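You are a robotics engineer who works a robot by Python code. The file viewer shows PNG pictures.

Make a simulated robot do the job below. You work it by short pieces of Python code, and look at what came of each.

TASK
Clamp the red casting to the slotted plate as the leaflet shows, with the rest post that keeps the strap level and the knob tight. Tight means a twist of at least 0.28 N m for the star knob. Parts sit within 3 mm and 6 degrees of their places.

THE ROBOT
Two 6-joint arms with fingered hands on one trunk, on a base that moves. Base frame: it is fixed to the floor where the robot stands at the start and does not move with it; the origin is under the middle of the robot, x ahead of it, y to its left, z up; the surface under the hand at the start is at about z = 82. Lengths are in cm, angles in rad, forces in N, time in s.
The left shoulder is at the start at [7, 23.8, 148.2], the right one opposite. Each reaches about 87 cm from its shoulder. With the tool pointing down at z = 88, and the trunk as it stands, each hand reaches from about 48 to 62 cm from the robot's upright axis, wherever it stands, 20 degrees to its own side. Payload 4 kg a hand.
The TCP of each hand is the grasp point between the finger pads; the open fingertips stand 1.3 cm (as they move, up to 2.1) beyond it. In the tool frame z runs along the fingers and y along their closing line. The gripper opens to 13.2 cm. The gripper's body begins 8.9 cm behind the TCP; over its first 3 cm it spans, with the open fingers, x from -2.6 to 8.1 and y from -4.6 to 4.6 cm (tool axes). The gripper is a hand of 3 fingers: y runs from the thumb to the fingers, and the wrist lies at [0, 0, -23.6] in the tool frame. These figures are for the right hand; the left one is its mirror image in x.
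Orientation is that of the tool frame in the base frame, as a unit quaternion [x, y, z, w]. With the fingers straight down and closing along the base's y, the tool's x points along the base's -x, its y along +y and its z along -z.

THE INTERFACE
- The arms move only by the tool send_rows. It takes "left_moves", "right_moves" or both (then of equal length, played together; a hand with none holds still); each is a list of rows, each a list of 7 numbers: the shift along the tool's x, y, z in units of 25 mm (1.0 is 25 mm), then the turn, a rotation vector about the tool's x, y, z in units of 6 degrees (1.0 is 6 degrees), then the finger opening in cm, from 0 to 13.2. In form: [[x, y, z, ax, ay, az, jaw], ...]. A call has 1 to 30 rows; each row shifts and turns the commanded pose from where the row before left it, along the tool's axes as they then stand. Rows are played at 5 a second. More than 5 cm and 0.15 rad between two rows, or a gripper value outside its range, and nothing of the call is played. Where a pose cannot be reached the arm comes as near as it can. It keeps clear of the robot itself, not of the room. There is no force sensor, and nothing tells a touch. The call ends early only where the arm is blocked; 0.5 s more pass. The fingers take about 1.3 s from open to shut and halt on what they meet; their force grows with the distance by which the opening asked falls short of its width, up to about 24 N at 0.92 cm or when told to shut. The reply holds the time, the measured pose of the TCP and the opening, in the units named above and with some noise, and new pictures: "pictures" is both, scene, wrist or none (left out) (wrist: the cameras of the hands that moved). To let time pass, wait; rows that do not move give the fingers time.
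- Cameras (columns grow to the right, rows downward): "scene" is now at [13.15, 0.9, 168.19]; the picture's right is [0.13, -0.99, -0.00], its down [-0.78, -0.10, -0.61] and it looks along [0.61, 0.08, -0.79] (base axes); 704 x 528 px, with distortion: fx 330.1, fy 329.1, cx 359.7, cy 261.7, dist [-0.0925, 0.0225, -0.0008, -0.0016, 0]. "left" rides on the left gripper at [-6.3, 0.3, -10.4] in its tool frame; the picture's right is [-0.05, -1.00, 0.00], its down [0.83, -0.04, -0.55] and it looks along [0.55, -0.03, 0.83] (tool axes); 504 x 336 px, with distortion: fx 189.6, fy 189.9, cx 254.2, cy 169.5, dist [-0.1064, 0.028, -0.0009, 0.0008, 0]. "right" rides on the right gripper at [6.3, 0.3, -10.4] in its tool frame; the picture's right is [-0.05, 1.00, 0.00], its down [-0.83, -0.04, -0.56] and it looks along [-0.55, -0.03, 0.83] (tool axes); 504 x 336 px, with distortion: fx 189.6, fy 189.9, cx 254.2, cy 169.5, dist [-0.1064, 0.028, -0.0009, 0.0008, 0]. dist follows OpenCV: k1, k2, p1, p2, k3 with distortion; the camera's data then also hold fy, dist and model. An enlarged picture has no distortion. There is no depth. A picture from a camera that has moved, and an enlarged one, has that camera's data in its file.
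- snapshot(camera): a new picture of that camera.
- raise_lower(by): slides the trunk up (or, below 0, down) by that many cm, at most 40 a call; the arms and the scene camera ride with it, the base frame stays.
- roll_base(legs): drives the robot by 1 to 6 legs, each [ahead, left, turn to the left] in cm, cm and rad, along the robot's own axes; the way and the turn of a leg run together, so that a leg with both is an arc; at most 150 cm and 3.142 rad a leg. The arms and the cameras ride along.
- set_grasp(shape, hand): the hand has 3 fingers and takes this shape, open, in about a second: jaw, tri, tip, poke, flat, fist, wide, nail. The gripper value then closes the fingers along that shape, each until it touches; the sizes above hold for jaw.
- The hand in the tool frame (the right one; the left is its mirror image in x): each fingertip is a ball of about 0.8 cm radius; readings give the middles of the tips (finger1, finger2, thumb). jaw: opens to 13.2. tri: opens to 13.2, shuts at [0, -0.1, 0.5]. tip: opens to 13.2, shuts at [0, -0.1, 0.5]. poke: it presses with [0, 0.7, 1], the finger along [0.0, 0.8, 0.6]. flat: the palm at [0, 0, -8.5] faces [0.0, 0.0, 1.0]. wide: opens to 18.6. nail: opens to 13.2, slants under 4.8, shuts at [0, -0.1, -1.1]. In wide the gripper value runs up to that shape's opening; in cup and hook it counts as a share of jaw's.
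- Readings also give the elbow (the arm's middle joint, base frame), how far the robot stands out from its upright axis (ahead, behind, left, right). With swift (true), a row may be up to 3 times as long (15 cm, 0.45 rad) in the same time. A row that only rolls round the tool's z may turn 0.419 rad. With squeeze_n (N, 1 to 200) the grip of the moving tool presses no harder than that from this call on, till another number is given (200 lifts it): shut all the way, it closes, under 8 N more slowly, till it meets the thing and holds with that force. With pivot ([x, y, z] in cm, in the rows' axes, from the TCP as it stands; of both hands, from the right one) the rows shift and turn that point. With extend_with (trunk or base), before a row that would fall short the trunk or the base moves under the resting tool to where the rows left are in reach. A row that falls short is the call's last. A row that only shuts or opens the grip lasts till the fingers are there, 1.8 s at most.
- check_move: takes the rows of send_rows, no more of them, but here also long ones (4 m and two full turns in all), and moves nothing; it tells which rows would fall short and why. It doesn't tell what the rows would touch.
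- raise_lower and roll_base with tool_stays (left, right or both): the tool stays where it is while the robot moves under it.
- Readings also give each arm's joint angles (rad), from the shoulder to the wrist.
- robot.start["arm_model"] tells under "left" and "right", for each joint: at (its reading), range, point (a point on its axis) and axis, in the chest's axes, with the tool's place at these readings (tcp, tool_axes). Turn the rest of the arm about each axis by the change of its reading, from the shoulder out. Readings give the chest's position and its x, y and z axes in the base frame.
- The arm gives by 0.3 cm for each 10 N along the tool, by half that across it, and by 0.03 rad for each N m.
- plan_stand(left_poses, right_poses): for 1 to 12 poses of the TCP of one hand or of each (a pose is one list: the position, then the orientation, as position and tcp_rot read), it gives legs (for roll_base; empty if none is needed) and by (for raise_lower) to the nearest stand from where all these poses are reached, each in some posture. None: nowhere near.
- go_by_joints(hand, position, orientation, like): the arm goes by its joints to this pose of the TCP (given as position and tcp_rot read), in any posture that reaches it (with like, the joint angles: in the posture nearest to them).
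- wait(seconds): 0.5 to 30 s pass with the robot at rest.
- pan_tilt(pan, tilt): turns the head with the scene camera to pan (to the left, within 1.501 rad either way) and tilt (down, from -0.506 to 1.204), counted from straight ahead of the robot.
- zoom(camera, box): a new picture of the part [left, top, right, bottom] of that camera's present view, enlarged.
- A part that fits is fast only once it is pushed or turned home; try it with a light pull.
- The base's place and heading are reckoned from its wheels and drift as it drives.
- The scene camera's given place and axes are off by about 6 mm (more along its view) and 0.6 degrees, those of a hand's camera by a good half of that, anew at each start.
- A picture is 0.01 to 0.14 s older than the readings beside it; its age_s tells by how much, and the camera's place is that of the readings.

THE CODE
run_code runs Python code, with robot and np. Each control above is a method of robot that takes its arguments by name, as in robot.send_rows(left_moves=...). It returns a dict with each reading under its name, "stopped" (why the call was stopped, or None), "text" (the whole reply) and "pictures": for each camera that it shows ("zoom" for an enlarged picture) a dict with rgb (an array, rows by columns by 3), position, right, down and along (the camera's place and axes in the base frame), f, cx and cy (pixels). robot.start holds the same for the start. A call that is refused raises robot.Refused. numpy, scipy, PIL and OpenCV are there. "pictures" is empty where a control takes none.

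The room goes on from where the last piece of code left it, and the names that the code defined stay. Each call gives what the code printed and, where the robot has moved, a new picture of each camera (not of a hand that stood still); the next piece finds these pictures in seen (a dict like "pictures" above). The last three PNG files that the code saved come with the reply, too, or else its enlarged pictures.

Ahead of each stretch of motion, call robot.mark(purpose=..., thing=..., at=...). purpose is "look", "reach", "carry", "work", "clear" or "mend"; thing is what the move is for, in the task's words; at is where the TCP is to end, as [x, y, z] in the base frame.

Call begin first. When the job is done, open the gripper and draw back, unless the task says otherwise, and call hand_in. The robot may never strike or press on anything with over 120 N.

Request:
begin()

```text
The code runs in /workdir/runs/start0.
clock: 0.0
left_position: [50.74, 35.57, 104.09]
left_tcp_rot: [0.0, 1.0, 0.0, -0.001]
left_grip_width: 13.19
left_shape: jaw
left_fingertips: [[-1.24, 7.38, 0.43], [1.17, 7.36, 0.47], [-0.04, -7.47, 0.4]]
left_joint angles: [0.335, 0.342, 0.0, 1.555, 0.34, -1.89, 1.566]
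left_elbow: [19.62, 34.32, 120.72]
right_position: [39.75, -44.98, 116.19]
right_tcp_rot: [0.0, 1.0, 0.0, -0.001]
right_grip_width: 13.2
right_shape: jaw
right_fingertips: [[1.21, 7.37, 0.52], [-1.29, 7.33, 0.48], [-0.07, -7.51, 0.41]]
right_joint angles: [-0.087, 1.319, 0.0, 1.993, 1.306, -1.592, -1.162]
right_elbow: [9.47, -54.7, 139.7]
trunk travel left (down, up): [-92.7, 1.3]
robot x, y, heading: [0.29, 0.04, -0.002]
stands out: [59.6, 23.5, 43.9, 62.1]
chest position: [0.27, -0.06, 148.16]
chest axes: [[1.0, 0.0, -0.0021], [0.0, 1.0, 0.0006], [0.0021, -0.0006, 1.0]]
head pan, tilt: [0.129, 0.908]
at 0 s; pictures: scene, right, left
```

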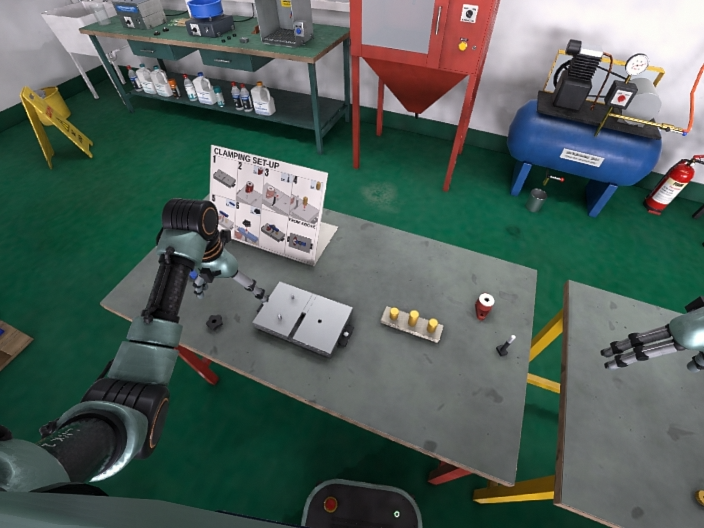

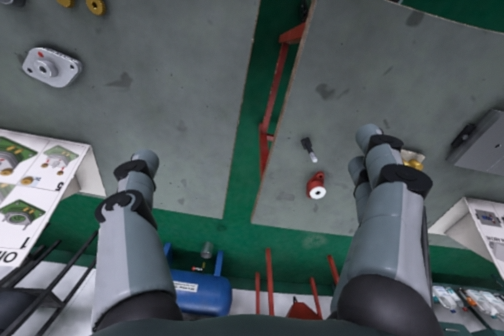

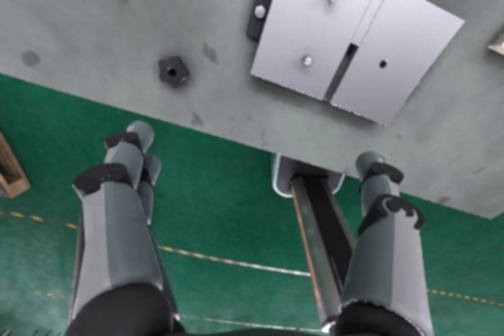

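```python
from PIL import Image
import cv2
def save(p,name):
    Image.fromarray(p['rgb']).save(name)
def Z(cam,box,name):
    r=robot.zoom(camera=cam,box=box); p=r['pictures']['zoom']; save(p,name); return p
print(robot.start.keys())
z1=Z('scene',[200,135,340,275],'z1.png')
z2=Z('scene',[180,255,370,375],'z2.png')
z3=Z('scene',[370,270,540,380],'z3.png')
print({k:v for k,v in z1.items() if k!='rgb'}, z1['rgb'].shape)
print(robot.start['arm_model'])
```

```text
dict_keys(['stopped', 'text', 'clock', 'left_position', 'left_tcp_rot', 'left_grip_width', 'left_shape', 'left_fingertips', 'left_joint angles', 'left_elbow', 'right_position', 'right_tcp_rot', 'right_grip_width', 'right_shape', 'right_fingertips', 'right_joint angles', 'right_elbow', 'trunk travel left (down, up)', 'robot x, y, heading', 'stands out', 'chest position', 'chest axes', 'head pan, tilt', 'pictures', 'arm_model'])
{'position': array([ 13.15,   0.9 , 168.19]), 'right': array([ 1.281e-01, -9.918e-01, -9.000e-04]), 'down': array([-0.7831, -0.1006, -0.6137]), 'along': array([ 0.6085,  0.0793, -0.7896]), 'f': 1196.4, 'cx': 686.0, 'cy': 475.1, 'age_s': 0.107} (525, 704, 3)
{'left': {'at': [0.33475, 0.34174, 0.0, 1.55544, 0.33999, -1.89002, 1.56521], 'range': [[-1.15192, 2.96706], [-0.40143, 2.56563], [0.0, 0.0], [0.03491, 2.51327], [-2.86234, 2.86234], [-2.00713, 2.00713], [-3.00197, 3.00197]], 'point': [[6.69, 16.88, 0.05], [6.69, 23.86, 0.04], [9.68, 27.07, -8.51], [19.49, 34.58, -27.48], [29.96, 35.63, -26.96], [50.3, 35.75, -20.16], [50.32, 35.75, -25.66]], 'axis': [[0.0, -1.0, 0.0006], [0.9438, 0.0002, 0.3305], [0.0, 0.0, 0.0], [0.1107, -0.9424, -0.3157], [-0.9485, -0.0053, -0.3168], [0.0054, -1.0, 0.0006], [-0.0032, 0.0006, 1.0]], 'slides': [False, False, False, False, False, False, False], 'tcp': [50.38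, 35.74, -43.79], 'tool_axes': [[-1.0, 0.0001, -0.0032], [0.0001, 1.0, -0.0006], [0.0032, -0.0006, -1.0]]}, 'right': {'at': [-0.08744, 1.31947, 0.0, 1.99404, 1.30551, -1.59209, -1.16169], 'range': [[-1.15192, 2.96706], [-0.40143, 2.56563], [0.0, 0.0], [0.03491, 2.51327], [-2.86234, 2.86234], [-2.00713, 2.00713], [-3.00197, 3.00197]], 'point': [[6.69, -16.7, 0.07], [6.69, -23.68, 0.07], [6.48, -32.99, -2.31], [8.99, -54.73, -8.11], [19.42, -53.36, -8.65], [39.09, -44.82, -8.14], [39.11, -44.83, -13.64]], 'axis': [[0.0, -1.0, 0.0006], [-0.9964, 0.0001, 0.0852], [0.0, 0.0, 0.0], [0.0825, -0.2482, 0.9652], [0.9172, 0.3978, 0.0239], [0.3979, -0.9174, 0.0017], [0.003, -0.0006, -1.0]], 'slides': [False, False, False, False, False, False, False], 'tcp': [39.16, -44.84, -31.77], 'tool_axes': [[-1.0, 0.0, -0.003], [0.0, 1.0, -0.0006], [0.003, -0.0006, -1.0]]}}
at 0 s; pictures: z1.png, z2.png, z3.png
```

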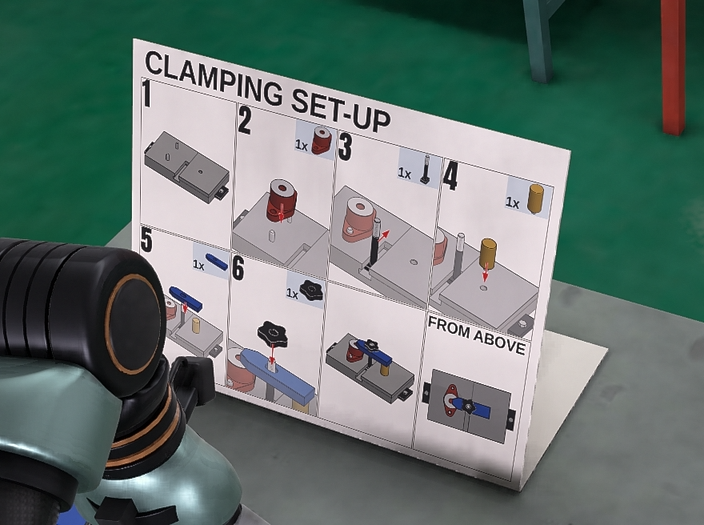

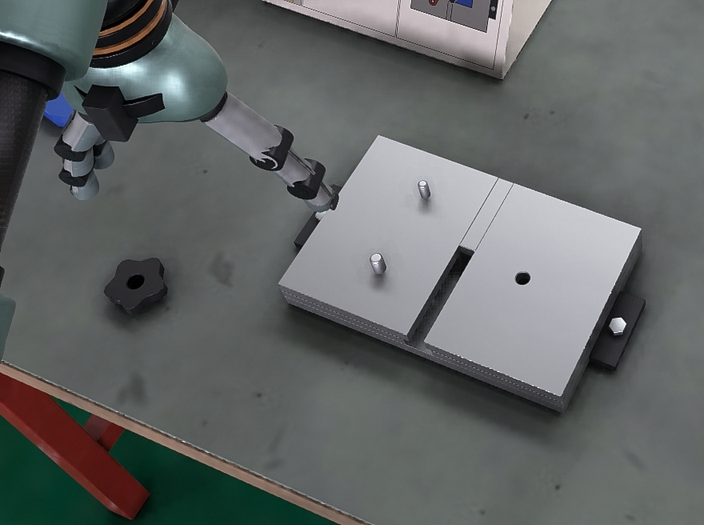

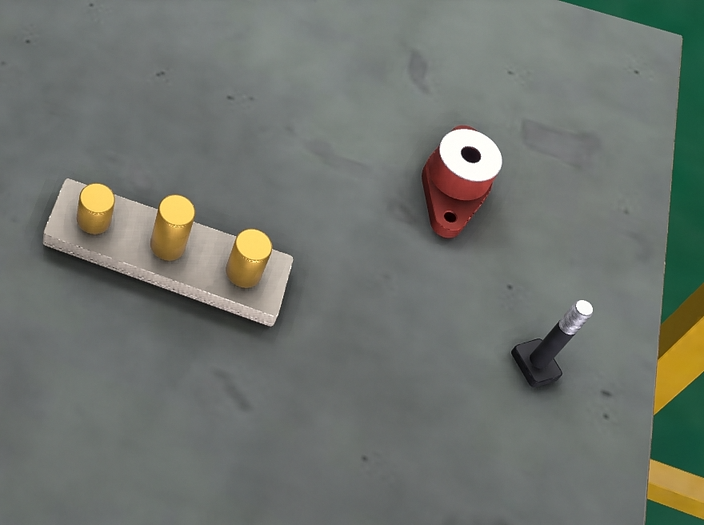

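```python
a=Z('scene',[205,150,275,205],'z1.png')
b=Z('scene',[255,165,330,225],'z2.png')
c=Z('scene',[225,200,325,265],'z3.png')
```

```text
at 0 s; pictures: z1.png, z2.png, z3.png
```

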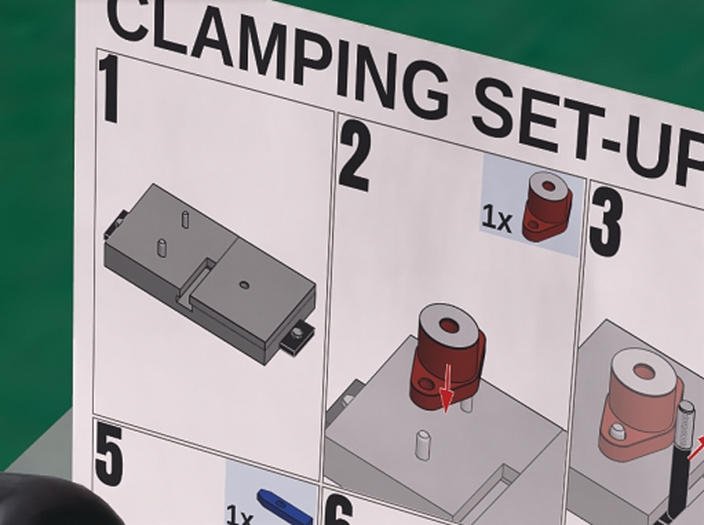

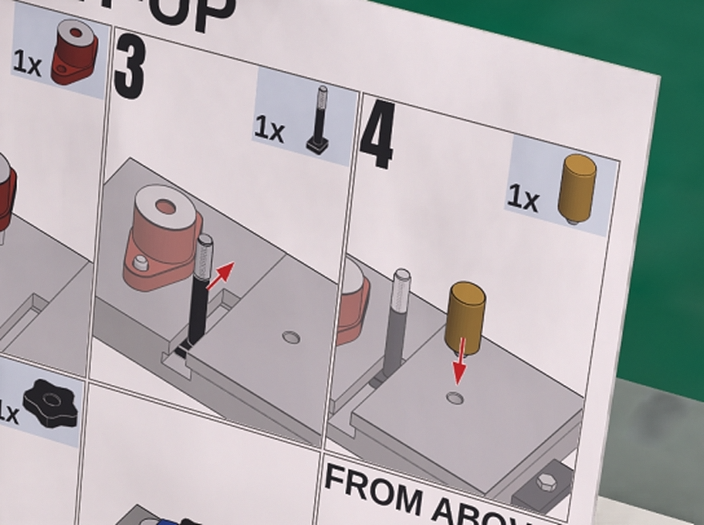

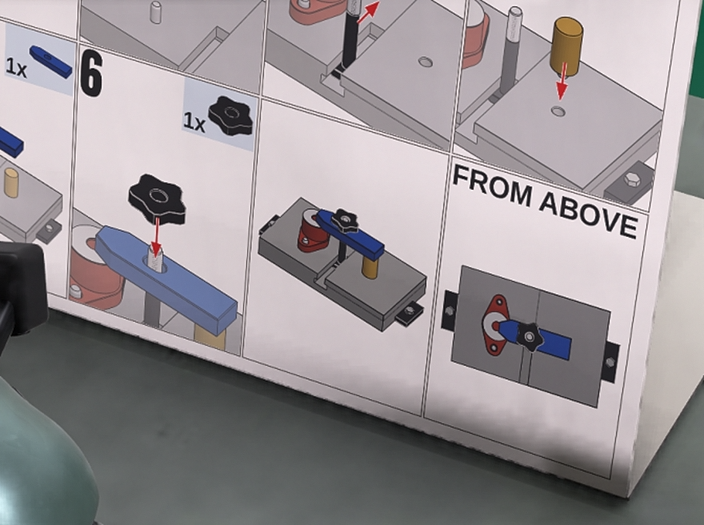

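```python
zc=Z('scene',[455,280,535,365],'z1.png')
zp=Z('scene',[372,292,452,352],'z2.png')
zl=Z('scene',[245,275,365,365],'z3.png')
for z in (zc,zp,zl): print({k:v for k,v in z.items() if k!='rgb'}, z['rgb'].shape)
```

```text
{'position': array([ 13.15,   0.9 , 168.19]), 'right': array([ 1.281e-01, -9.918e-01, -9.000e-04]), 'down': array([-0.7831, -0.1006, -0.6137]), 'along': array([ 0.6085,  0.0793, -0.7896]), 'f': 1942.6, 'cx': -467.2, 'cy': -109.1, 'age_s': 0.107} (525, 704, 3)
{'position': array([ 13.15,   0.9 , 168.19]), 'right': array([ 1.281e-01, -9.918e-01, -9.000e-04]), 'down': array([-0.7831, -0.1006, -0.6137]), 'along': array([ 0.6085,  0.0793, -0.7896]), 'f': 2814.6, 'cx': -100.6, 'cy': -259.8, 'age_s': 0.107} (525, 704, 3)
{'position': array([ 13.15,   0.9 , 168.19]), 'right': array([ 1.281e-01, -9.918e-01, -9.000e-04]), 'down': array([-0.7831, -0.1006, -0.6137]), 'along': array([ 0.6085,  0.0793, -0.7896]), 'f': 1875.5, 'cx': 668.5, 'cy': -75.7, 'age_s': 0.107} (525, 704, 3)
at 0 s; pictures: z1.png, z2.png, z3.png
```

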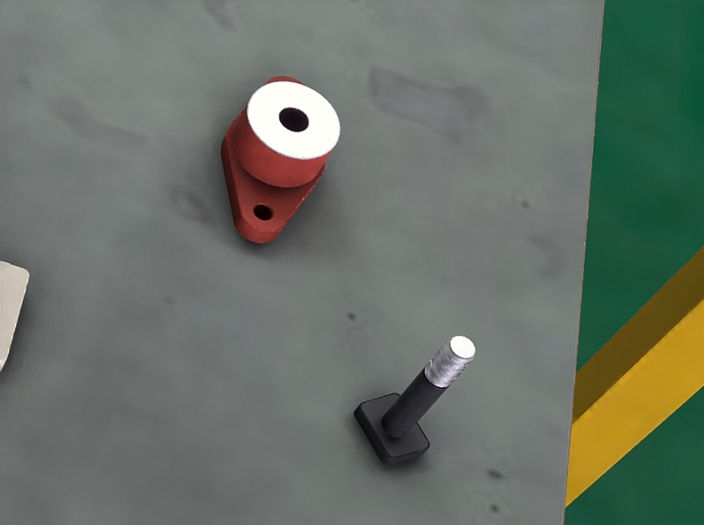

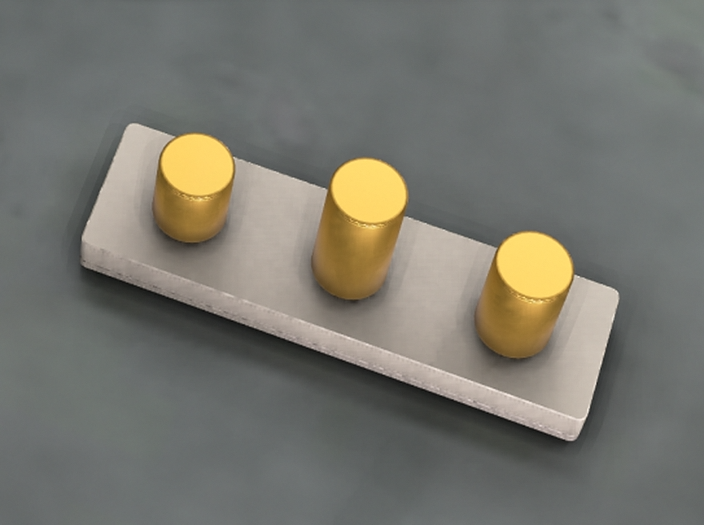

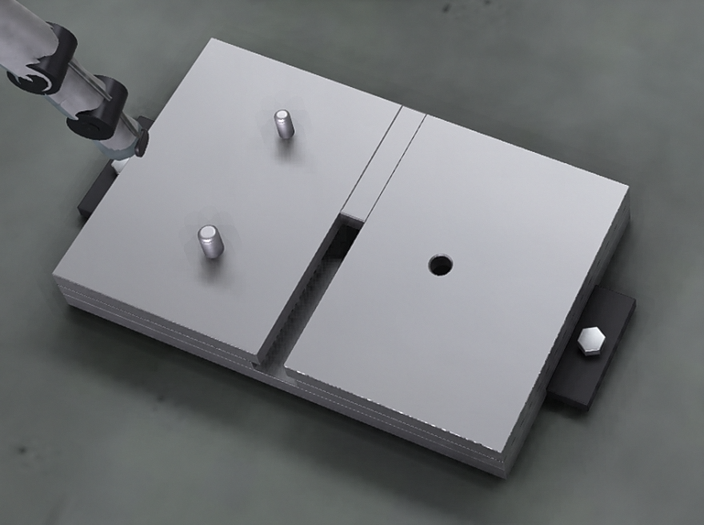

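```python
a=Z('scene',[275,220,325,260],'z1.png')
zl2=Z('left',[235,0,475,140],'z2.png')
zk=Z('left',[130,30,220,110],'z3.png')
for z in (zl2,zk): print({k:v for k,v in z.items() if k!='rgb'}, z['rgb'].shape)
```

```text
{'position': array([ 57.14,  35.96, 114.45]), 'right': array([ 0.0508, -0.9987, -0.0016]), 'down': array([-0.83  , -0.0431,  0.556 ]), 'along': array([-0.5553, -0.0269, -0.8312]), 'f': 360.2, 'cx': 39.6, 'cy': 359.0, 'age_s': 0.114} (332, 504, 3)
{'position': array([ 57.14,  35.96, 114.45]), 'right': array([ 0.0508, -0.9987, -0.0016]), 'down': array([-0.83  , -0.0431,  0.556 ]), 'along': array([-0.5553, -0.0269, -0.8312]), 'f': 684.6, 'cx': 560.0, 'cy': 548.9, 'age_s': 0.114} (332, 504, 3)
at 0 s; pictures: z1.png, z2.png, z3.png
```

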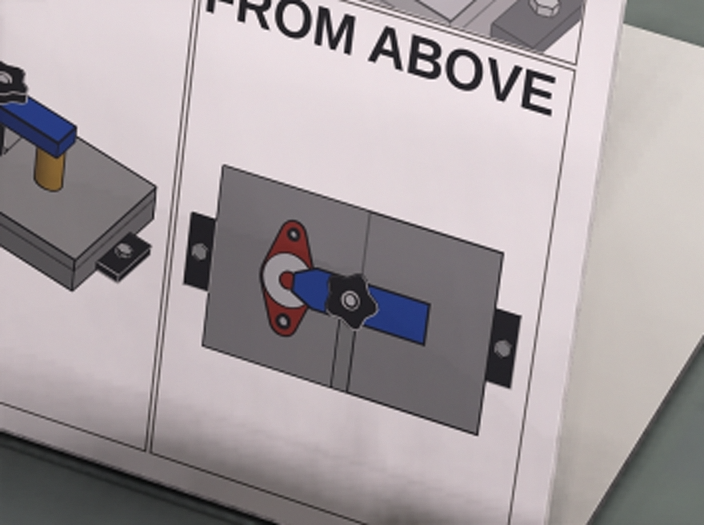

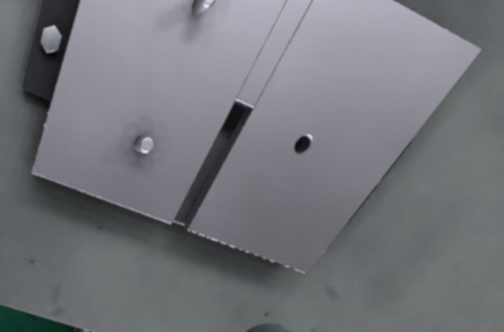

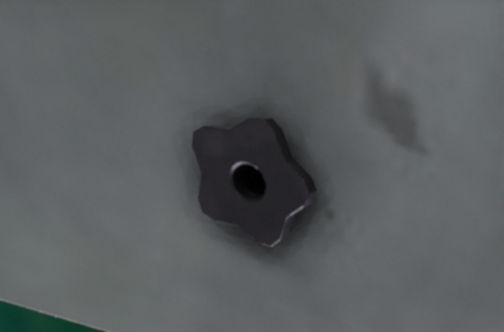

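```python
from scipy.spatial.transform import Rotation as Rot
np.set_printoptions(precision=3,suppress=True,linewidth=160)
print({k:v for k,v in robot.start['pictures']['scene'].items() if k!='rgb'})
def ray(p,u,v):
    if 'dist' in p and p['dist'] is not None:
        K=np.array([[p['f'],0,p['cx']],[0,p.get('fy',p['f']),p['cy']],[0,0,1.]])
        xy=cv2.undistortPointsIter(np.array([[[u,v]]],float),K,np.array(p['dist'],float),None,None,(3,100,1e-9))[0,0]
    else:
        xy=[(u-p['cx'])/p['f'],(v-p['cy'])/p['f']]
    d=np.array(p['right'])*xy[0]+np.array(p['down'])*xy[1]+np.array(p['along'])
    return np.array(p['position'],float),d/np.linalg.norm(d)
def onz(p,u,v,z):
    o,d=ray(p,u,v); return o+d*(z-o[2])/d[2]
def proj(p,X):
    X=np.atleast_2d(X)-np.array(p['position'])
    c=np.stack([X@np.array(p['right']),X@np.array(p['down']),X@np.array(p['along'])],1)
    x=c[:,0]/c[:,2];y=c[:,1]/c[:,2]
    if 'dist' in p and p['dist'] is not None:
        k1,k2,p1,p2,k3=p['dist'];r2=x*x+y*y;s=1+k1*r2+k2*r2*r2+k3*r2**3
        x,y=x*s+2*p1*x*y+p2*(r2+2*x*x),y*s+p1*(r2+2*y*y)+2*p2*x*y
    return np.stack([x*p['f']+p['cx'],y*p.get('fy',p['f'])+p['cy']],1)
def tri(*obs):
    A=np.zeros((3,3));b=np.zeros(3);rs=[]
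    for p,u,v in obs:
        o,d=ray(p,u,v);M=np.eye(3)-np.outer(d,d);A+=M;b+=M@o;rs.append((o,M))
    X=np.linalg.solve(A,b)
    return X,[round(float(np.linalg.norm(M@(X-o))),2) for o,M in rs]
print('near-left corner',tri((zl,53,273),(zl2,32,174)))
print('near-right corner',tri((zl,502,452),(zl2,305,273)))
print('far-right corner',tri((zl,628,186),(zl2,480,48)))
print('hole',tri((zl,441,265),(zl2,304,143)))
print('pin near top',tri((zl,208,232),(zl2,146,145)))
print('slot end L',tri((zl,341,213),(zl2,236,100)))
print('slot end R',tri((zl,363,221),(zl2,254,107)))
print('slot mouth L',tri((zl,257,356),(zl2,173,222)))
print('slot mouth R',tri((zl,285,367),(zl2,188,230)))
print('knob hole',tri((z2,135,282),(zk,248,179)))
S=robot.start['pictures']
print('cast top',tri((zc,293,119),(S['right'],317,192)))
print('bolt top',tri((zc,462,347),(S['right'],315,160)))
zr=Z('right',[280,125,350,210],'z1.png')
zb=Z('scene',[165,240,235,300],'z2.png')
```

```text
{'position': array([ 13.15,   0.9 , 168.19]), 'right': array([ 0.128, -0.992, -0.001]), 'down': array([-0.783, -0.101, -0.614]), 'along': array([ 0.609,  0.079, -0.79 ]), 'f': 330.1, 'cx': 359.7, 'cy': 261.7, 'fy': 329.1, 'dist': array([-0.092,  0.022, -0.001, -0.002,  0.   ]), 'model': 'radial', 'age_s': 0.107}
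near-left corner (array([53.152, 36.864, 82.956]), [0.55, 0.55])
near-right corner (array([46.633, 12.712, 84.025]), [0.61, 0.61])
far-right corner (array([61.494,  8.958, 84.519]), [0.81, 0.81])
hole (array([55.961, 17.452, 84.165]), [0.81, 0.81])
pin near top (array([55.464, 29.005, 85.309]), [0.68, 0.68])
slot end L (array([58.219, 23.115, 84.018]), [0.77, 0.77])
slot end R (array([57.857, 21.849, 84.201]), [0.81, 0.81])
slot mouth L (array([50.089, 25.273, 83.614]), [0.76, 0.76])
slot mouth R (array([49.607, 23.831, 83.694]), [0.66, 0.66])
knob hole (array([53.032, 50.232, 79.603]), [0.34, 0.34])
cast top (array([ 66.664, -29.281,  87.58 ]), [0.45, 0.45])
bolt top (array([ 53.025, -33.045,  92.93 ]), [0.65, 0.65])
at 0 s; pictures: z1.png, z2.png
```

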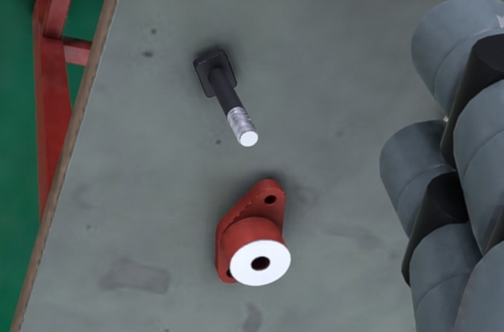

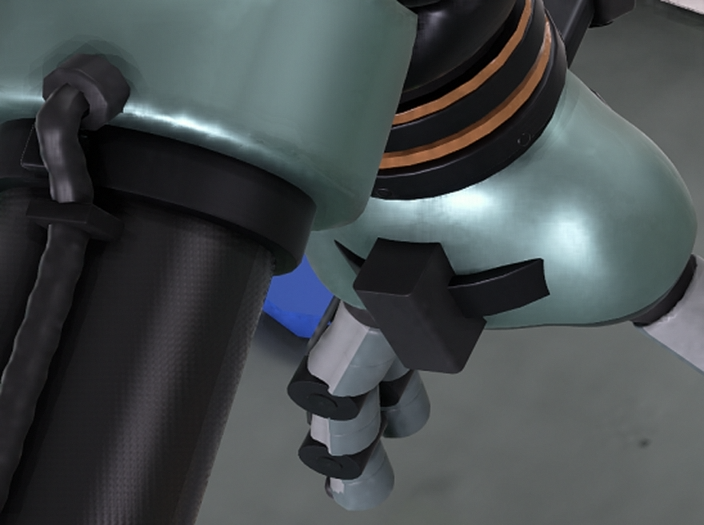

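```python
sc=S['scene']
for n,(u,v,z) in dict(tNL=(100,304,82),tNR=(515,487,82),tFR=(537,269,82),t2NL=(554,503,82),t2FL=(568,280,82),legL=(216,381,0),legR=(432,481,0),leg2=(476,496,0),leafR=(314,265,82),leafTopL=(211,145,108),basefront=(360,480,25),knob=(214,322,83.5),strap=(195,277,83),cast=(486,299,87),castbase=(483,310,82),bolt=(502,350,82.5),postL=(394,312,87),postM=(414,314,89),postR=(433,322,88)).items():
    print(n,onz(sc,u,v,z))
for n,(u,v) in dict(NL=(53,273),NR=(502,452),FR=(628,186),FL=(211,38),hole=(441,265),sEL=(341,213),sER=(363,221),sML=(257,356),sMR=(285,367),pinN=(212,251),pinF=(286,132)).items():
    print(n,onz(zl,u,v,85))
r=robot.snapshot(camera='scene'); print(r['text']); print(r.keys())
r=robot.check_move(right_moves=[[0,0,1,0,0,0,13.2]]); print(r['text'])
```

```text
tNL [52.254 88.547 82.   ]
tNR [ 20.187 -33.398  82.   ]
tFR [ 84.018 -49.64   82.   ]
t2NL [ 17.792 -41.848  82.   ]
t2FL [ 80.679 -59.414  82.   ]
legL [55.921 81.073  0.   ]
legR [ 25.72  -29.385   0.   ]
leg2 [ 21.862 -48.524   0.   ]
leafR [76.291 24.272 82.   ]
leafTopL [101.952  62.054 108.   ]
basefront [21.077  1.844 25.   ]
knob [51.034 48.359 83.5  ]
strap [65.81  61.231 83.   ]
cast [ 66.732 -29.118  87.   ]
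castbase [ 65.968 -29.659  82.   ]
bolt [ 53.308 -33.724  82.5  ]
postL [59.236 -2.741 87.   ]
postM [58.149 -8.103 89.   ]
postR [ 56.866 -13.446  88.   ]
NL [51.905 36.452 85.   ]
NR [45.727 12.921 85.   ]
FR [60.339  9.139 85.   ]
FL [66.468 32.616 85.   ]
hole [54.765 17.643 85.   ]
sEL [56.969 23.206 85.   ]
sER [56.667 22.008 85.   ]
sML [48.918 25.37  85.   ]
sMR [48.541 23.905 85.   ]
pinN [54.074 29.04  85.   ]
pinF [61.242 27.14  85.   ]
taken
dict_keys(['stopped', 'text', 'taken', 'pictures'])
every row is in reach
right fingertips at the last pose, as now bent (base frame): [[38.2, -37.5, 113.2], [40.6, -37.5, 113.2], [39.4, -52.4, 113.3]]
at 0 s; pictures: scene
```

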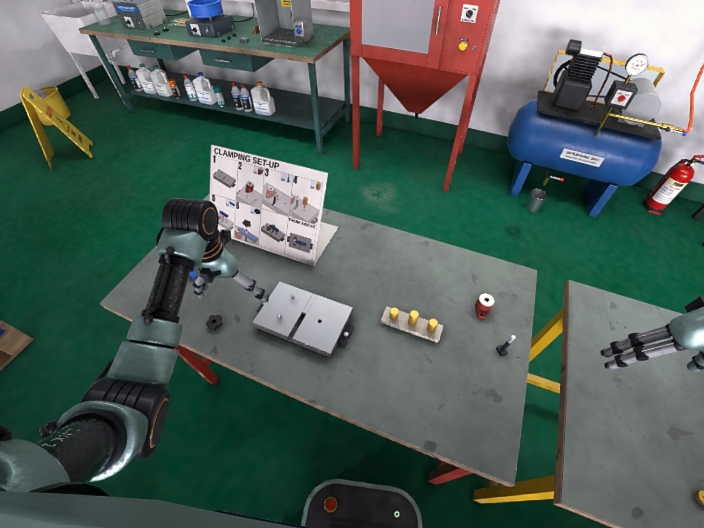

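```python
from scipy.optimize import least_squares
AM=robot.start['arm_model']
def fk(hand,q):
    m=AM[hand];Rm=np.eye(3);t=np.zeros(3);pts=[]
    for i in range(7):
        ax=np.array(m['axis'][i],float);pt=np.array(m['point'][i],float)
        pts.append(Rm@pt+t)
        if np.linalg.norm(ax)<.5: continue
        Ri=Rot.from_rotvec(ax/np.linalg.norm(ax)*(q[i]-m['at'][i])).as_matrix()
        t=t+Rm@(pt-Ri@pt);Rm=Rm@Ri
    return Rm@np.array(m['tcp'])+t,Rm@np.array(m['tool_axes']).T,np.array(pts)
IDX=[0,1,3,4,5,6]
def ik(hand,p,Rt,q0):
    m=AM[hand];lo=np.array(m['range'])[IDX,0];hi=np.array(m['range'])[IDX,1]
    def full(x):
        q=np.zeros(7);q[IDX]=x;return q
    def f(x):
        pp,RR,_=fk(hand,full(x));return np.r_[pp-p,20*Rot.from_matrix(RR@Rt.T).as_rotvec()]
    s=least_squares(f,np.clip(np.array(q0)[IDX],lo+1e-3,hi-1e-3),bounds=(lo,hi),max_nfev=40)
    q=full(s.x);return q,np.linalg.norm(s.fun),min((s.x-lo).min(),(hi-s.x).min())
def Rdown(yaw):  # yaw in degrees about base z, 0 = start orientation
    return Rot.from_euler('z',yaw,degrees=True).as_matrix()@np.diag([-1.,1,-1])
qL=np.array(robot.start['left_joint angles']);qR=np.array(robot.start['right_joint angles'])
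print(fk('left',qL)[:2],fk('right',qR)[:2])
# reach map for right arm, tool down, chest frame
for dz in (-60,-52,-45,-38,-30):
    print('dz',dz)
    for y in (25,15,5,-5,-15,-25,-35,-45,-55):
        row=''
        for x in range(25,76,5):
            q,e,mg=ik('right',np.array([x,y,dz]),Rdown(0),[0.3,0.4,0,1.5,0.3,-1.8,-1.5])
            row+=('  ..  ' if e>0.1 else '%5.2f '%(2.007+q[5]))
        print('%4d'%y,row)
```

```text
(array([ 50.383,  35.758, -43.789]), array([[-1.   , -0.001,  0.003],
       [-0.001,  1.   , -0.   ],
       [-0.003, -0.   , -1.   ]])) (array([ 39.174, -44.847, -31.774]), array([[-1.   ,  0.001,  0.003],
       [ 0.001,  1.   ,  0.   ],
       [-0.003,  0.   , -1.   ]]))
dz -60
  25   ..    ..    ..    ..    ..    ..    ..    ..    ..    ..    ..  
  15   ..    ..    ..    ..    ..    ..    ..    ..    ..    ..    ..  
   5   ..    ..    ..    ..    ..    ..    ..    ..    ..    ..    ..  
  -5   ..    ..    ..    ..    ..   0.66  0.83   ..    ..    ..    ..  
 -15  0.63  0.56  0.52  0.51  0.53  0.58  0.69   ..    ..    ..    ..  
 -25  0.56  0.51  0.48  0.48  0.50  0.56  0.66   ..    ..    ..    ..  
 -35  0.67  0.60  0.55  0.53  0.54  0.59  0.71   ..    ..    ..    ..  
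 -45  0.88  0.76  0.68  0.63  0.64  0.69   ..    ..    ..    ..    ..  
 -55  1.02  0.88  0.79  0.74  0.77   ..    ..    ..    ..    ..    ..  
dz -52
  25   ..    ..    ..    ..    ..    ..    ..    ..    ..    ..    ..  
  15   ..    ..    ..    ..    ..    ..    ..    ..    ..    ..    ..  
   5   ..    ..    ..    ..    ..    ..    ..    ..    ..    ..    ..  
  -5   ..    ..    ..    ..    ..    ..   0.48  0.67   ..    ..    ..  
 -15   ..    ..   0.31  0.28  0.28  0.32  0.39  0.53   ..    ..    ..  
 -25  0.32  0.26  0.23  0.23  0.25  0.29  0.37  0.50   ..    ..    ..  
 -35  0.57  0.44  0.35  0.31  0.31  0.34  0.41  0.55   ..    ..    ..  
 -45  1.05  0.75  0.57  0.46  0.42  0.43  0.51   ..    ..    ..    ..  
 -55   ..   0.96  0.72  0.59  0.54  0.57   ..    ..    ..    ..    ..  
dz -45
  25   ..    ..    ..    ..    ..    ..    ..    ..    ..    ..    ..  
  15   ..    ..    ..    ..    ..    ..    ..    ..    ..    ..    ..  
   5   ..    ..    ..    ..    ..    ..    ..    ..    ..    ..    ..  
  -5   ..    ..    ..    ..    ..    ..    ..   0.38   ..    ..    ..  
 -15   ..    ..    ..   0.09  0.08  0.12  0.18  0.29  0.50   ..    ..  
 -25  0.08  0.02 -0.00  0.00  0.03  0.08  0.16  0.27  0.46   ..    ..  
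 -35  0.69  0.38  0.22  0.14  0.12  0.14  0.20  0.31  0.54   ..    ..  
 -45   ..    ..   0.59  0.36  0.27  0.25  0.30  0.42   ..    ..    ..  
 -55   ..    ..   0.84  0.52  0.39  0.37  0.45   ..    ..    ..    ..  
dz -38
  25   ..    ..    ..    ..    ..    ..    ..    ..    ..    ..    ..  
  15   ..    ..    ..    ..    ..    ..    ..    ..    ..    ..    ..  
   5   ..    ..    ..    ..    ..    ..    ..    ..    ..    ..    ..  
  -5   ..    ..    ..    ..    ..    ..    ..   0.19  0.40   ..    ..  
 -15   ..    ..    ..    ..    ..    ..    ..   0.10  0.26   ..    ..  
 -25   ..    ..    ..    ..    ..    ..    ..   0.08  0.24   ..    ..  
 -35   ..   0.58  0.13   ..    ..    ..   0.01  0.12  0.29   ..    ..  
 -45   ..    ..    ..   0.31  0.13  0.09  0.12  0.22  0.51   ..    ..  
 -55   ..    ..    ..   0.52  0.28  0.21  0.26  0.47   ..    ..    ..  
dz -30
  25   ..    ..    ..    ..    ..    ..    ..    ..    ..    ..    ..  
  15   ..    ..    ..    ..    ..    ..    ..    ..    ..    ..    ..  
   5   ..    ..    ..    ..    ..    ..    ..    ..    ..    ..    ..  
  -5   ..    ..    ..    ..    ..    ..    ..  -0.00  0.18   ..    ..  
 -15   ..    ..    ..    ..    ..    ..    ..    ..   0.07   ..    ..  
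 -25   ..    ..    ..    ..    ..    ..    ..    ..   0.04  0.36   ..  
 -35   ..    ..   0.10   ..    ..    ..    ..    ..   0.09   ..    ..  
 -45   ..    ..    ..   0.30   ..    ..    ..   0.03  0.23   ..    ..  
 -55   ..    ..    ..    ..   0.14  0.04  0.07  0.22   ..    ..    ..
at 0 s; pictures: none, as the robot has not moved
```

```python
# analytic-ish wrist-position test via numeric IK, margin = min(joint margin)
def margins(hand,pts,bx,by,h,cz):
    c,s=np.cos(h),np.sin(h);out=[]
    q0=[0.4,0.2,0,1.2,0.2,-1.6,-1.0] if hand=='right' else [0.4,0.2,0,1.2,0.2,-1.6,1.0]
    for P in pts:
        d=np.array(P)-[bx,by,cz];p=np.array([c*d[0]+s*d[1],-s*d[0]+c*d[1],d[2]])
        q,e,mg=ik(hand,p,Rdown(0),q0)
        m=min(q[1]+0.401,q[3]-0.35,q[5]+2.007)
        out.append(m-0.05*e if e>0.02 else m)
    return np.array(out)
P1=[(66.7,-29.3,86),(66.7,-29.3,97),(57.7,28.1,89),(57.7,28.1,98),(53.3,-33.6,88),(53.3,-33.6,99),(46,25.4,89),(46,25.4,98),(56,22.8,89),(56,22.8,99),(58,-8,87),(58,-8,98),(54.8,17.6,88),(54.8,17.6,99)]
from scipy.optimize import minimize
import time;t0=time.time()
f=lambda x:-margins('right',P1,x[0],x[1],x[2]/50,x[3]).min()
res=minimize(f,[3,12,0.6*50,144],method='Nelder-Mead',options=dict(maxfev=90,initial_simplex=np.array([3,12,30,144])+np.r_[np.zeros((1,4)),np.diag([4,4,6,-4])]))
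print(res.x,res.x[2]/50,res.fun,time.time()-t0)
print(margins('right',P1,res.x[0],res.x[1],res.x[2]/50,res.x[3]))
zf=Z('left',[330,140,440,260],'z1.png')
zf=Z('scene',[590,305,704,385],'z2.png')
```

```text
[  8.965  -5.472  60.388 156.214] 1.20775731292505 -0.39803510953298193 64.49655485153198
[0.415 0.723 0.398 0.508 0.885 0.398 0.4   0.4   0.608 0.443 1.028 1.284 0.643 0.455]
at 0 s; pictures: z1.png, z2.png
```

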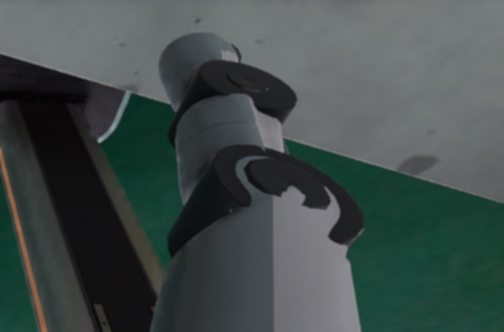

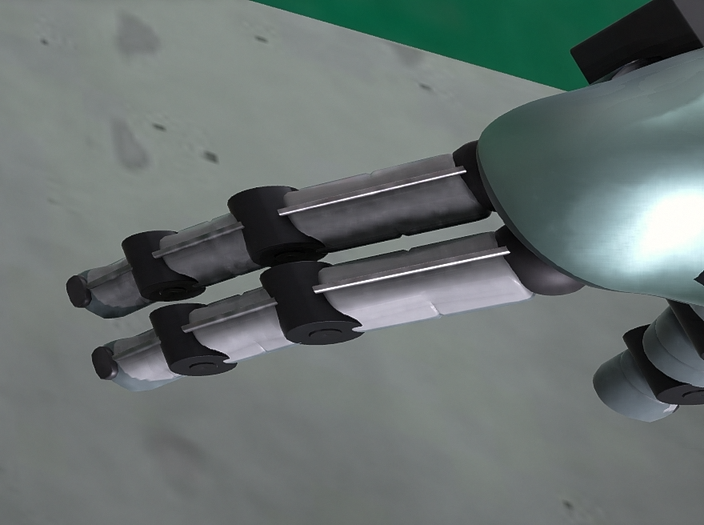

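```python
for c in [(3,10,0.6,146),(4,8,0.7,146),(5,6,0.7,148),(6,4,0.8,148),(4,9,0.62,143),(5,8,0.65,148),(5,3,0.8,145)]:
    print(c,margins('right',P1,*c))
P2=[(66,58,84),(66,58,100),(51,48.4,84),(51,48.4,100),(56.2,22.8,91),(56.2,22.8,101)]
for c in [(4,8,-0.1,146),(4,8,0.0,146),(4,8,-0.2,146),(4,8,0.1,146),(6,10,0,146)]:
    print(c,margins('left',P2,*c))
```

```text
(3, 10, 0.6, 146) [ 0.274  0.799  0.255  0.227  0.948  0.564  0.085 -0.003  0.306  0.161  0.668  0.573  0.384  0.109]
(4, 8, 0.7, 146) [0.482 0.828 0.312 0.235 1.015 0.385 0.13  0.052 0.366 0.133 0.759 0.888 0.437 0.094]
(5, 6, 0.7, 148) [0.501 0.961 0.278 0.252 1.041 0.578 0.099 0.013 0.321 0.204 0.743 0.701 0.389 0.157]
(6, 4, 0.8, 148) [0.633 0.789 0.335 0.281 1.033 0.422 0.146 0.07  0.38  0.182 0.829 1.015 0.447 0.147]
(4, 9, 0.62, 143) [ 0.586  0.888  0.237  0.177  0.984  0.377  0.038 -0.052  0.288  0.067  0.633  0.661  0.35   0.013]
(5, 8, 0.65, 148) [ 0.414  0.904  0.255  0.225  0.992  0.609  0.079 -0.015  0.301  0.204  0.727  0.652  0.372  0.157]
(5, 3, 0.8, 145) [0.753 0.673 0.334 0.215 0.933 0.277 0.136 0.063 0.38  0.108 0.776 1.112 0.406 0.065]
(4, 8, -0.1, 146) [-0.415  0.057  0.683  0.311  0.31   0.094]
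(4, 8, 0.0, 146) [-0.471 -0.205  0.667  0.211  0.206  0.144]
(4, 8, -0.2, 146) [-0.368  0.314  0.734  0.517  0.366  0.061]
(4, 8, 0.1, 146) [-0.534 -0.268  0.571  0.176  0.113  0.051]
(6, 10, 0, 146) [-0.387  0.229  0.632  0.186  0.149  0.088]
at 0 s; pictures: none, as the robot has not moved
```

```python
import pickle
PIC={}
def ZZ(key,cam,cx,cy,w,show=None):
    h=w*(0.75 if cam=='scene' else 2/3)
    W,H=(704,528) if cam=='scene' else (504,336)
    l=min(max(cx-w/2,0),W-w);t=min(max(cy-h/2,0),H-h)
    p=robot.zoom(camera=cam,box=[int(round(l)),int(round(t)),int(round(l+w)),int(round(t+h))])['pictures']['zoom']
    PIC[key]=p
    if show: save(p,show)
    return p
PIC.update(s0_plate=zl,s0_cast=zc,s0_posts=zp,l0_plate=zl2,l0_knob=zk,r0_cast=zr,s0_knob=z2)
ZZ('s0_cast2','scene',485,306,50,'z1.png')
ZZ('r0_cast2','right',316,185,54,'z2.png')
ZZ('s0_slot','scene',292,330,60,'z3.png')
for k in ('s0_cast2','r0_cast2','s0_slot'): print(k,PIC[k]['f'])
```

```text
s0_cast2 4387.7
r0_cast2 1701.5
s0_slot 3792.6
at 0 s; pictures: z1.png, z2.png, z3.png
```

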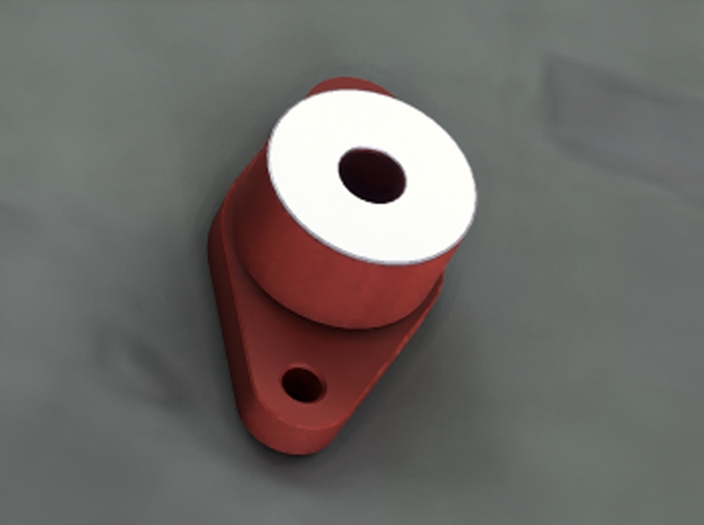

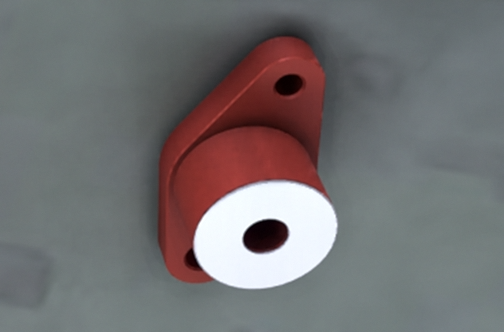

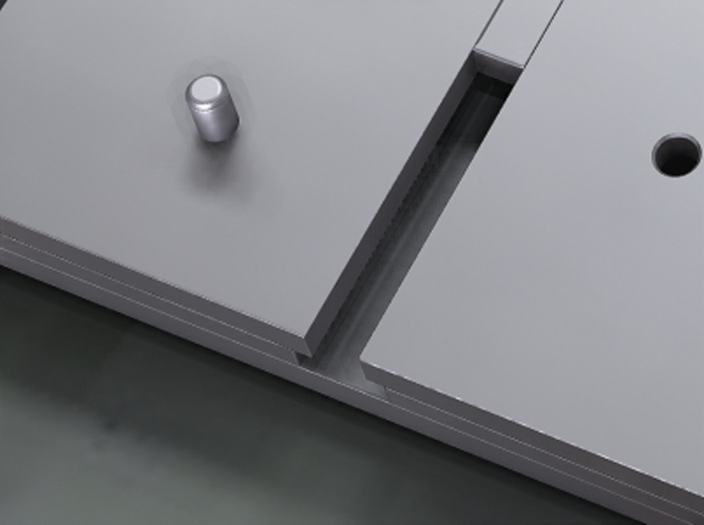

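```python
from scipy.ndimage import map_coordinates, gaussian_filter
def gray(p,ch=None,s=0.8):
    im=p['rgb'].astype(float)
    g=im.mean(2) if ch is None else im@np.array(ch,float)
    return gaussian_filter(g,s)
def edge_along(g,pts,nrm,w,sign):
    ts=np.arange(-w,w+.01,0.25);out=[];st=[]
    for P,n in zip(pts,nrm):
        xy=P[None]+ts[:,None]*n[None]
        val=map_coordinates(g,[xy[:,1],xy[:,0]],order=1,mode='nearest')
        d=np.gradient(gaussian_filter(val,2),0.25)
        d=np.abs(d) if sign==0 else d*sign
        i=int(np.argmax(d[2:-2]))+2
        den=d[i-1]-2*d[i]+d[i+1];o=0 if abs(den)<1e-9 else np.clip(0.5*(d[i-1]-d[i+1])/den,-1,1)
        out.append(P+n*(ts[i]+o*0.25));st.append(d[i])
    return np.array(out),np.array(st)
def circ3(c,r,ang,Rm=np.eye(3)):
    return np.array(c)+r*(np.cos(ang)[:,None]*Rm[:,0]+np.sin(ang)[:,None]*Rm[:,1])
def fitcircle(p,uv,z,r,sign=0,w=6,arc=(0,360),ch=None,n=60,fixr=False):
    """horizontal circle at height z; sign=+1: brighter outside. returns centre, r, rms(px), edge pts"""
    g=gray(p,ch);c=onz(p,uv[0],uv[1],z);ang=np.radians(np.linspace(arc[0],arc[1],n,endpoint=False))
    for it in range(4):
        P=proj(p,circ3(c,r,ang));T=proj(p,circ3(c,r,ang+1e-3))-P
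        N=np.c_[T[:,1],-T[:,0]];N/=np.linalg.norm(N,axis=1)[:,None]
        N*=np.sign(((P-proj(p,c))*N).sum(1))[:,None]
        E,st=edge_along(g,P,N,w if it<2 else max(2,w/2),sign)
        W=np.array([onz(p,e[0],e[1],z)[:2] for e in E])
        s=least_squares(lambda x:np.linalg.norm(W-x[:2],axis=1)-(r if fixr else x[2]),[c[0],c[1],r],loss='soft_l1',f_scale=0.005)
        c=np.array([s.x[0],s.x[1],z]);r=r if fixr else s.x[2]
    res=np.abs(np.linalg.norm(W-c[:2],axis=1)-r)
    return c,r,float(np.median(res)),E
def overlay(p,curves,name,pts=(),k=1):
    im=np.ascontiguousarray(p['rgb'].copy())
    if k!=1: im=cv2.resize(im,None,fx=k,fy=k,interpolation=cv2.INTER_CUBIC)
    for C in curves:
        P=(proj(p,C)+0.5)*k-0.5
        cv2.polylines(im,[np.round(P*16).astype(np.int32)],False,(0,255,0),1,cv2.LINE_AA,4)
    for q in pts:
        q=(np.array(q)+0.5)*k-0.5
        cv2.circle(im,(int(round(q[0]*16)),int(round(q[1]*16))),24,(255,0,255),-1,cv2.LINE_AA,4)
    Image.fromarray(im).save(name)
A360=np.linspace(0,2*np.pi,73)
p=PIC['s0_cast2']
for z in (86.5,87,87.5):
    print(z,fitcircle(p,(372,176),z,2.2,-1,8,ch=[0,.5,.5])[:3],fitcircle(p,(372,176),z,0.7,1,8)[:3])
print('hole',fitcircle(p,(304,385),83.2,0.45,1,6,ch=[1,0,0])[:3])
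p=PIC['r0_cast2']
print(fitcircle(p,(265,235),87,2.2,-1,8,ch=[0,.5,.5])[:3],fitcircle(p,(288,84),83.2,0.45,1,6,ch=[1,0,0])[:3])
print('far',fitcircle(p,(202,258),83.2,0.6,1,5,ch=[1,0,0],arc=(200,330))[:3])
p=PIC['s0_slot']
print('plate hole',fitcircle(p,(677,155),85,0.55,1,6)[:3])
p=PIC['s0_posts']
for uv,z in (((196,165),87),((368,191),89),((535,264),88)): print(fitcircle(p,uv,z,1.2,-1,6,ch=[.5,.5,0])[:3])
print(tri((PIC['s0_cast2'],304,385),(PIC['r0_cast2'],288,84)),tri((PIC['s0_cast2'],372,176),(PIC['r0_cast2'],265,235)))
```

```text
86.5 (array([ 66.826, -29.485,  86.5  ]), np.float64(2.187155834262725), 0.004363381333168492) (array([ 66.841, -29.5  ,  86.5  ]), np.float64(0.7071066617291685), 0.0050851286718083255)
87 (array([ 66.498, -29.299,  87.   ]), np.float64(2.1737656341144453), 0.004343196833551222) (array([ 66.512, -29.314,  87.   ]), np.float64(0.7027670464768013), 0.005067075926127873)
87.5 (array([ 66.169, -29.113,  87.5  ]), np.float64(2.160375427599971), 0.00432298698991973) (array([ 66.183, -29.128,  87.5  ]), np.float64(0.6984274867646658), 0.005048977188085502)
hole (array([ 63.408, -28.635,  83.2  ]), np.float64(0.4256437362239186), 0.0027147104134469524)
(array([ 68.089, -28.78 ,  87.   ]), np.float64(2.1505113084792176), 0.01072500854321512) (array([ 65.234, -27.354,  83.2  ]), np.float64(0.4179925092515577), 0.0038834941918068633)
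far (array([ 72.288, -29.191,  83.2  ]), np.float64(0.6372486194552629), 0.005021654558175659)
plate hole (array([54.735, 17.657, 85.   ]), np.float64(0.5409325229964126), 0.006764912544167001)
(array([59.542, -2.843, 87.   ]), np.float64(1.152167822117882), 0.010985305402150924)
(array([58.162, -8.208, 89.   ]), np.float64(1.15912100640365), 0.009767979709294439)
(array([ 56.747, -13.568,  88.   ]), np.float64(1.1612281140272944), 0.010608806031224494)
(array([ 62.947, -28.21 ,  85.215]), [0.64, 0.64]) (array([ 66.463, -29.187,  88.011]), [0.55, 0.55])
at 0 s; pictures: none, as the robot has not moved
```

```python
def Rz(a): return Rot.from_euler('z',a).as_matrix()
def rows_between(p0,R0,p1,R1,jaw,n=1):
    rows=[];rv=Rot.from_matrix(R0.T@R1).as_rotvec();p=p0.copy();Rm=R0.copy()
    for i in range(n):
        d=(p1-p0)/n;rows.append(list(Rm.T@d/2.5)+list(rv/n/np.radians(6))+[jaw]);Rm=Rm@Rot.from_rotvec(rv/n).as_matrix()
    return rows
def test_stand(bx,by,h,seq):
    p=np.array(robot.start['right_position']);Rm=Rdown(0);yaw0=0;rows=[];q=qR.copy()
    for P,psi in seq:
        pc=Rz(-h)@(np.array(P,float)-[bx,by,0]);yc=psi-np.degrees(h)
        n=max(1,int(np.ceil(abs(yc-yaw0)/170)))
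        for k in range(1,n+1):
            pk=p+(pc-p)/(n-k+1);Rk=Rdown(yaw0+(yc-yaw0)*k/n)
            rows+=rows_between(p,Rm,pk,Rk,8);p,Rm=pk,Rk
        q[6]=np.clip(q[6]-np.radians(yc-yaw0),-2.9,2.9);yaw0=yc
        q,e,mg=ik('right',pc-[0.27,0,148.16],Rm,q);print(P,psi,pc,q,round(e,2))
    print(robot.check_move(right_moves=[[float(x) for x in r] for r in rows])['text'])
test_stand(4,6,0.75,[((66.7,-29,97),10),((66.7,-29,85.5),10),((66.7,-29,97),10),((57.7,28.1,97),-170),((57.7,28.1,88),-170),((57.7,28.1,97),-170)])
test_stand(4,6,0.75,[((53.3,-33.6,88),-15),((53.3,-33.6,97),-15),((46,25.4,95),-15),((46,25.4,88),-15),((56,22.8,88),-15),((56,22.8,97),-15),((58,-8,97),-15),((58,-8,87),-15)])
```

```text
(66.7, -29, 97) 10 [ 22.02  -68.348  97.   ] [-1.068  1.571  0.     1.244  2.1   -0.607 -1.609] 0.45
(66.7, -29, 85.5) 10 [ 22.02  -68.348  85.5  ] [-0.206  0.902  0.     0.764  1.228 -0.955 -1.763] 0.0
(66.7, -29, 97) 10 [ 22.02  -68.348  97.   ] [-1.068  1.571  0.     1.244  2.1   -0.607 -1.609] 0.45
(57.7, 28.1, 97) -170 [ 54.356 -20.434  97.   ] [-1.152  2.566  0.     1.885  1.74   0.218  3.002] 16.76
(57.7, 28.1, 88) -170 [ 54.356 -20.434  88.   ] [-1.152  2.566  0.     1.896  1.783  0.157  2.964] 22.18
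(57.7, 28.1, 97) -170 [ 54.356 -20.434  97.   ] [-1.152  2.566  0.     1.885  1.74   0.218  3.002] 16.76
right hand would fall short: row 1, 2, 3, 4 (row 1: the arm can't take that pose from this posture; short by 33.7 cm and 0.559 rad; another posture of the arm reaches the last pose; with extend_with the robot looks for a place from which the rows are in reach)
right fingertips at the last pose, as now bent (base frame): [[51.0, -27.3, 96.5], [49.0, -25.9, 96.5], [58.1, -14.1, 96.6]]
(53.3, -33.6, 88) -15 [  9.079 -62.58   88.   ] [-1.068  1.184  0.     1.346  1.609 -0.465 -1.038] 0.0
(53.3, -33.6, 97) -15 [  9.079 -62.58   97.   ] [-1.152  1.406  0.     1.249  2.13  -0.666 -1.344] 6.1
(46, 25.4, 95) -15 [ 43.955 -14.434  95.   ] [ 0.074 -0.279  0.     1.616 -0.28  -1.69  -0.572] 0.0
(46, 25.4, 88) -15 [ 43.955 -14.434  88.   ] [ 0.092 -0.228  0.     1.381 -0.228 -1.479 -0.516] 0.0
(56, 22.8, 88) -15 [ 49.499 -23.153  88.   ] [ 0.271 -0.012  0.     1.184 -0.011 -1.457 -0.555] 0.0
(56, 22.8, 97) -15 [ 49.499 -23.153  97.   ] [ 0.252 -0.014  0.     1.495 -0.014 -1.75  -0.558] 0.0
(58, -8, 97) -15 [ 29.968 -47.052  97.   ] [-0.556  1.117  0.     1.858  0.986 -1.16  -0.278] 0.0
(58, -8, 87) -15 [ 29.968 -47.052  87.   ] [-0.349  0.703  0.     1.537  0.712 -1.198 -0.583] 0.0
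right hand would fall short: row 1, 2, 3, 4 (row 1: the arm can't take that pose from this posture; short by 44.0 cm and 0.977 rad; another posture of the arm reaches the last pose; with extend_with the robot looks for a place from which the rows are in reach)
right fingertips at the last pose, as now bent (base frame): [[35.3, -42.1, 86.5], [36.6, -44.1, 86.5], [23.3, -51.0, 86.6]]
at 0 s; pictures: scene
```

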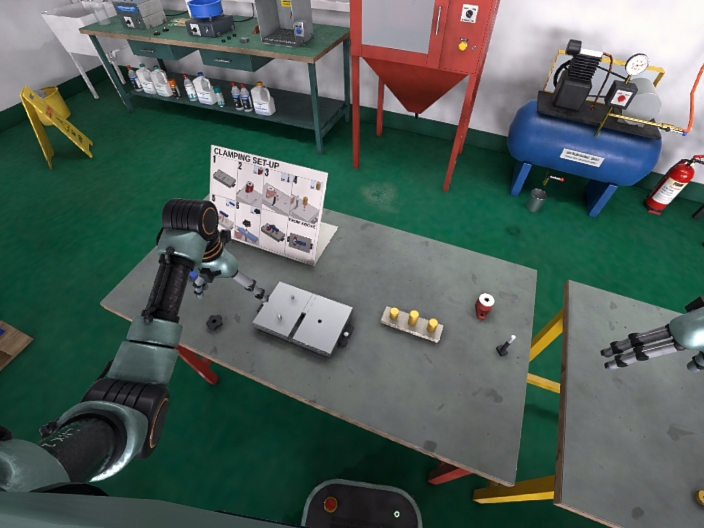

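```python
def rodr(a,t):
    K=np.array([[0,-a[2],a[1]],[a[2],0,-a[0]],[-a[1],a[0],0]]);return np.eye(3)+np.sin(t)*K+(1-np.cos(t))*K@K
_AM={h:(np.array(AM[h]['axis'],float),np.array(AM[h]['point'],float),np.array(AM[h]['at']),np.array(AM[h]['tcp'],float),np.array(AM[h]['tool_axes'],float).T,np.array(AM[h]['range'])) for h in AM}
def fkj(hand,q):
    A,Pn,at,tcp,TA,rg=_AM[hand];Rm=np.eye(3);t=np.zeros(3);ax=[];ps=[]
    for i in IDX:
        a=A[i]/np.linalg.norm(A[i]);ax.append(Rm@a);ps.append(Rm@Pn[i]+t)
        Ri=rodr(a,q[i]-at[i]);t=t+Rm@(Pn[i]-Ri@Pn[i]);Rm=Rm@Ri
    p=Rm@tcp+t;ax=np.array(ax);ps=np.array(ps)
    return p,Rm@TA,np.r_[np.cross(ax,p-ps).T,20*ax.T],ps
def ikf(hand,p,Rt,q0,it=40):
    q=np.array(q0,float)
    for k in range(it):
        pp,RR,J,_=fkj(hand,q);e=np.r_[p-pp,20*Rot.from_matrix(Rt@RR.T).as_rotvec()]
        if np.linalg.norm(e)<0.01: break
        dq=J.T@np.linalg.solve(J@J.T+0.3*np.eye(6),e);q[IDX]+=dq*min(1,0.35/np.abs(dq).max())
    return q,np.linalg.norm(e)
def marg(hand,pts,bx,by,h,cz,full=False):
    out=[];qs=[]
    for P in pts:
        p=Rz(-h)@(np.array(P,float)-[bx,by,cz])
        q,e=ikf(hand,p,Rdown(0),[0.2,0.3,0,1.3,0.3,-1.5,-1.5 if hand=='right' else 1.5])
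        m=min(q[0]+1.152,q[1]+0.401,1.35-q[1],q[3]-0.4,q[5]+2.007)
        out.append(m-0.2*e if e>0.05 else m);qs.append(q)
    return (np.array(out),np.array(qs)) if full else np.array(out)
P1=[(66.7,-29.3,85.5),(66.7,-29.3,96),(57.7,28.1,88),(57.7,28.1,97),(53.3,-33.6,88),(53.3,-33.6,98),(46,25.4,88),(46,25.4,95),(56,22.8,89),(56,22.8,98),(58,-8,87),(58,-8,97),(54.8,17.6,88),(54.8,17.6,98)]
t0=time.time()
for cz in (148.2,144,140):
    f=lambda x:-marg('right',P1,x[0],x[1],x[2]/50,cz).min()
    res=minimize(f,[3,12,25],method='Nelder-Mead',options=dict(maxfev=100,initial_simplex=np.array([3,12,25])+np.r_[np.zeros((1,3)),np.diag([4,4,6])]))
    print(cz,res.x[:2],res.x[2]/50,res.fun,time.time()-t0);print(marg('right',P1,res.x[0],res.x[1],res.x[2]/50,cz))
```

```text
148.2 [ 6.289 11.728] 0.3619051284352568 0.2247330126352528 10.366711378097534
[-0.154  0.551  0.056 -0.017  0.447 -0.225 -0.111 -0.225  0.077  0.004  0.582  0.308  0.141  0.066]
144 [ 2.611 10.676] 0.3274765292878577 0.23112561362592554 22.34273648262024
[-0.188  0.483 -0.055 -0.017  0.446 -0.029 -0.132 -0.231  0.062 -0.     0.463  0.178  0.119  0.054]
140 [ 3.767 14.746] 0.27024483655664877 0.3388981356546247 31.605510711669922
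[ 0.065  0.399 -0.008 -0.074  0.345 -0.243 -0.217 -0.339  0.018 -0.05   0.352  0.084  0.089  0.018]
at 0 s; pictures: none, as the robot has not moved
```

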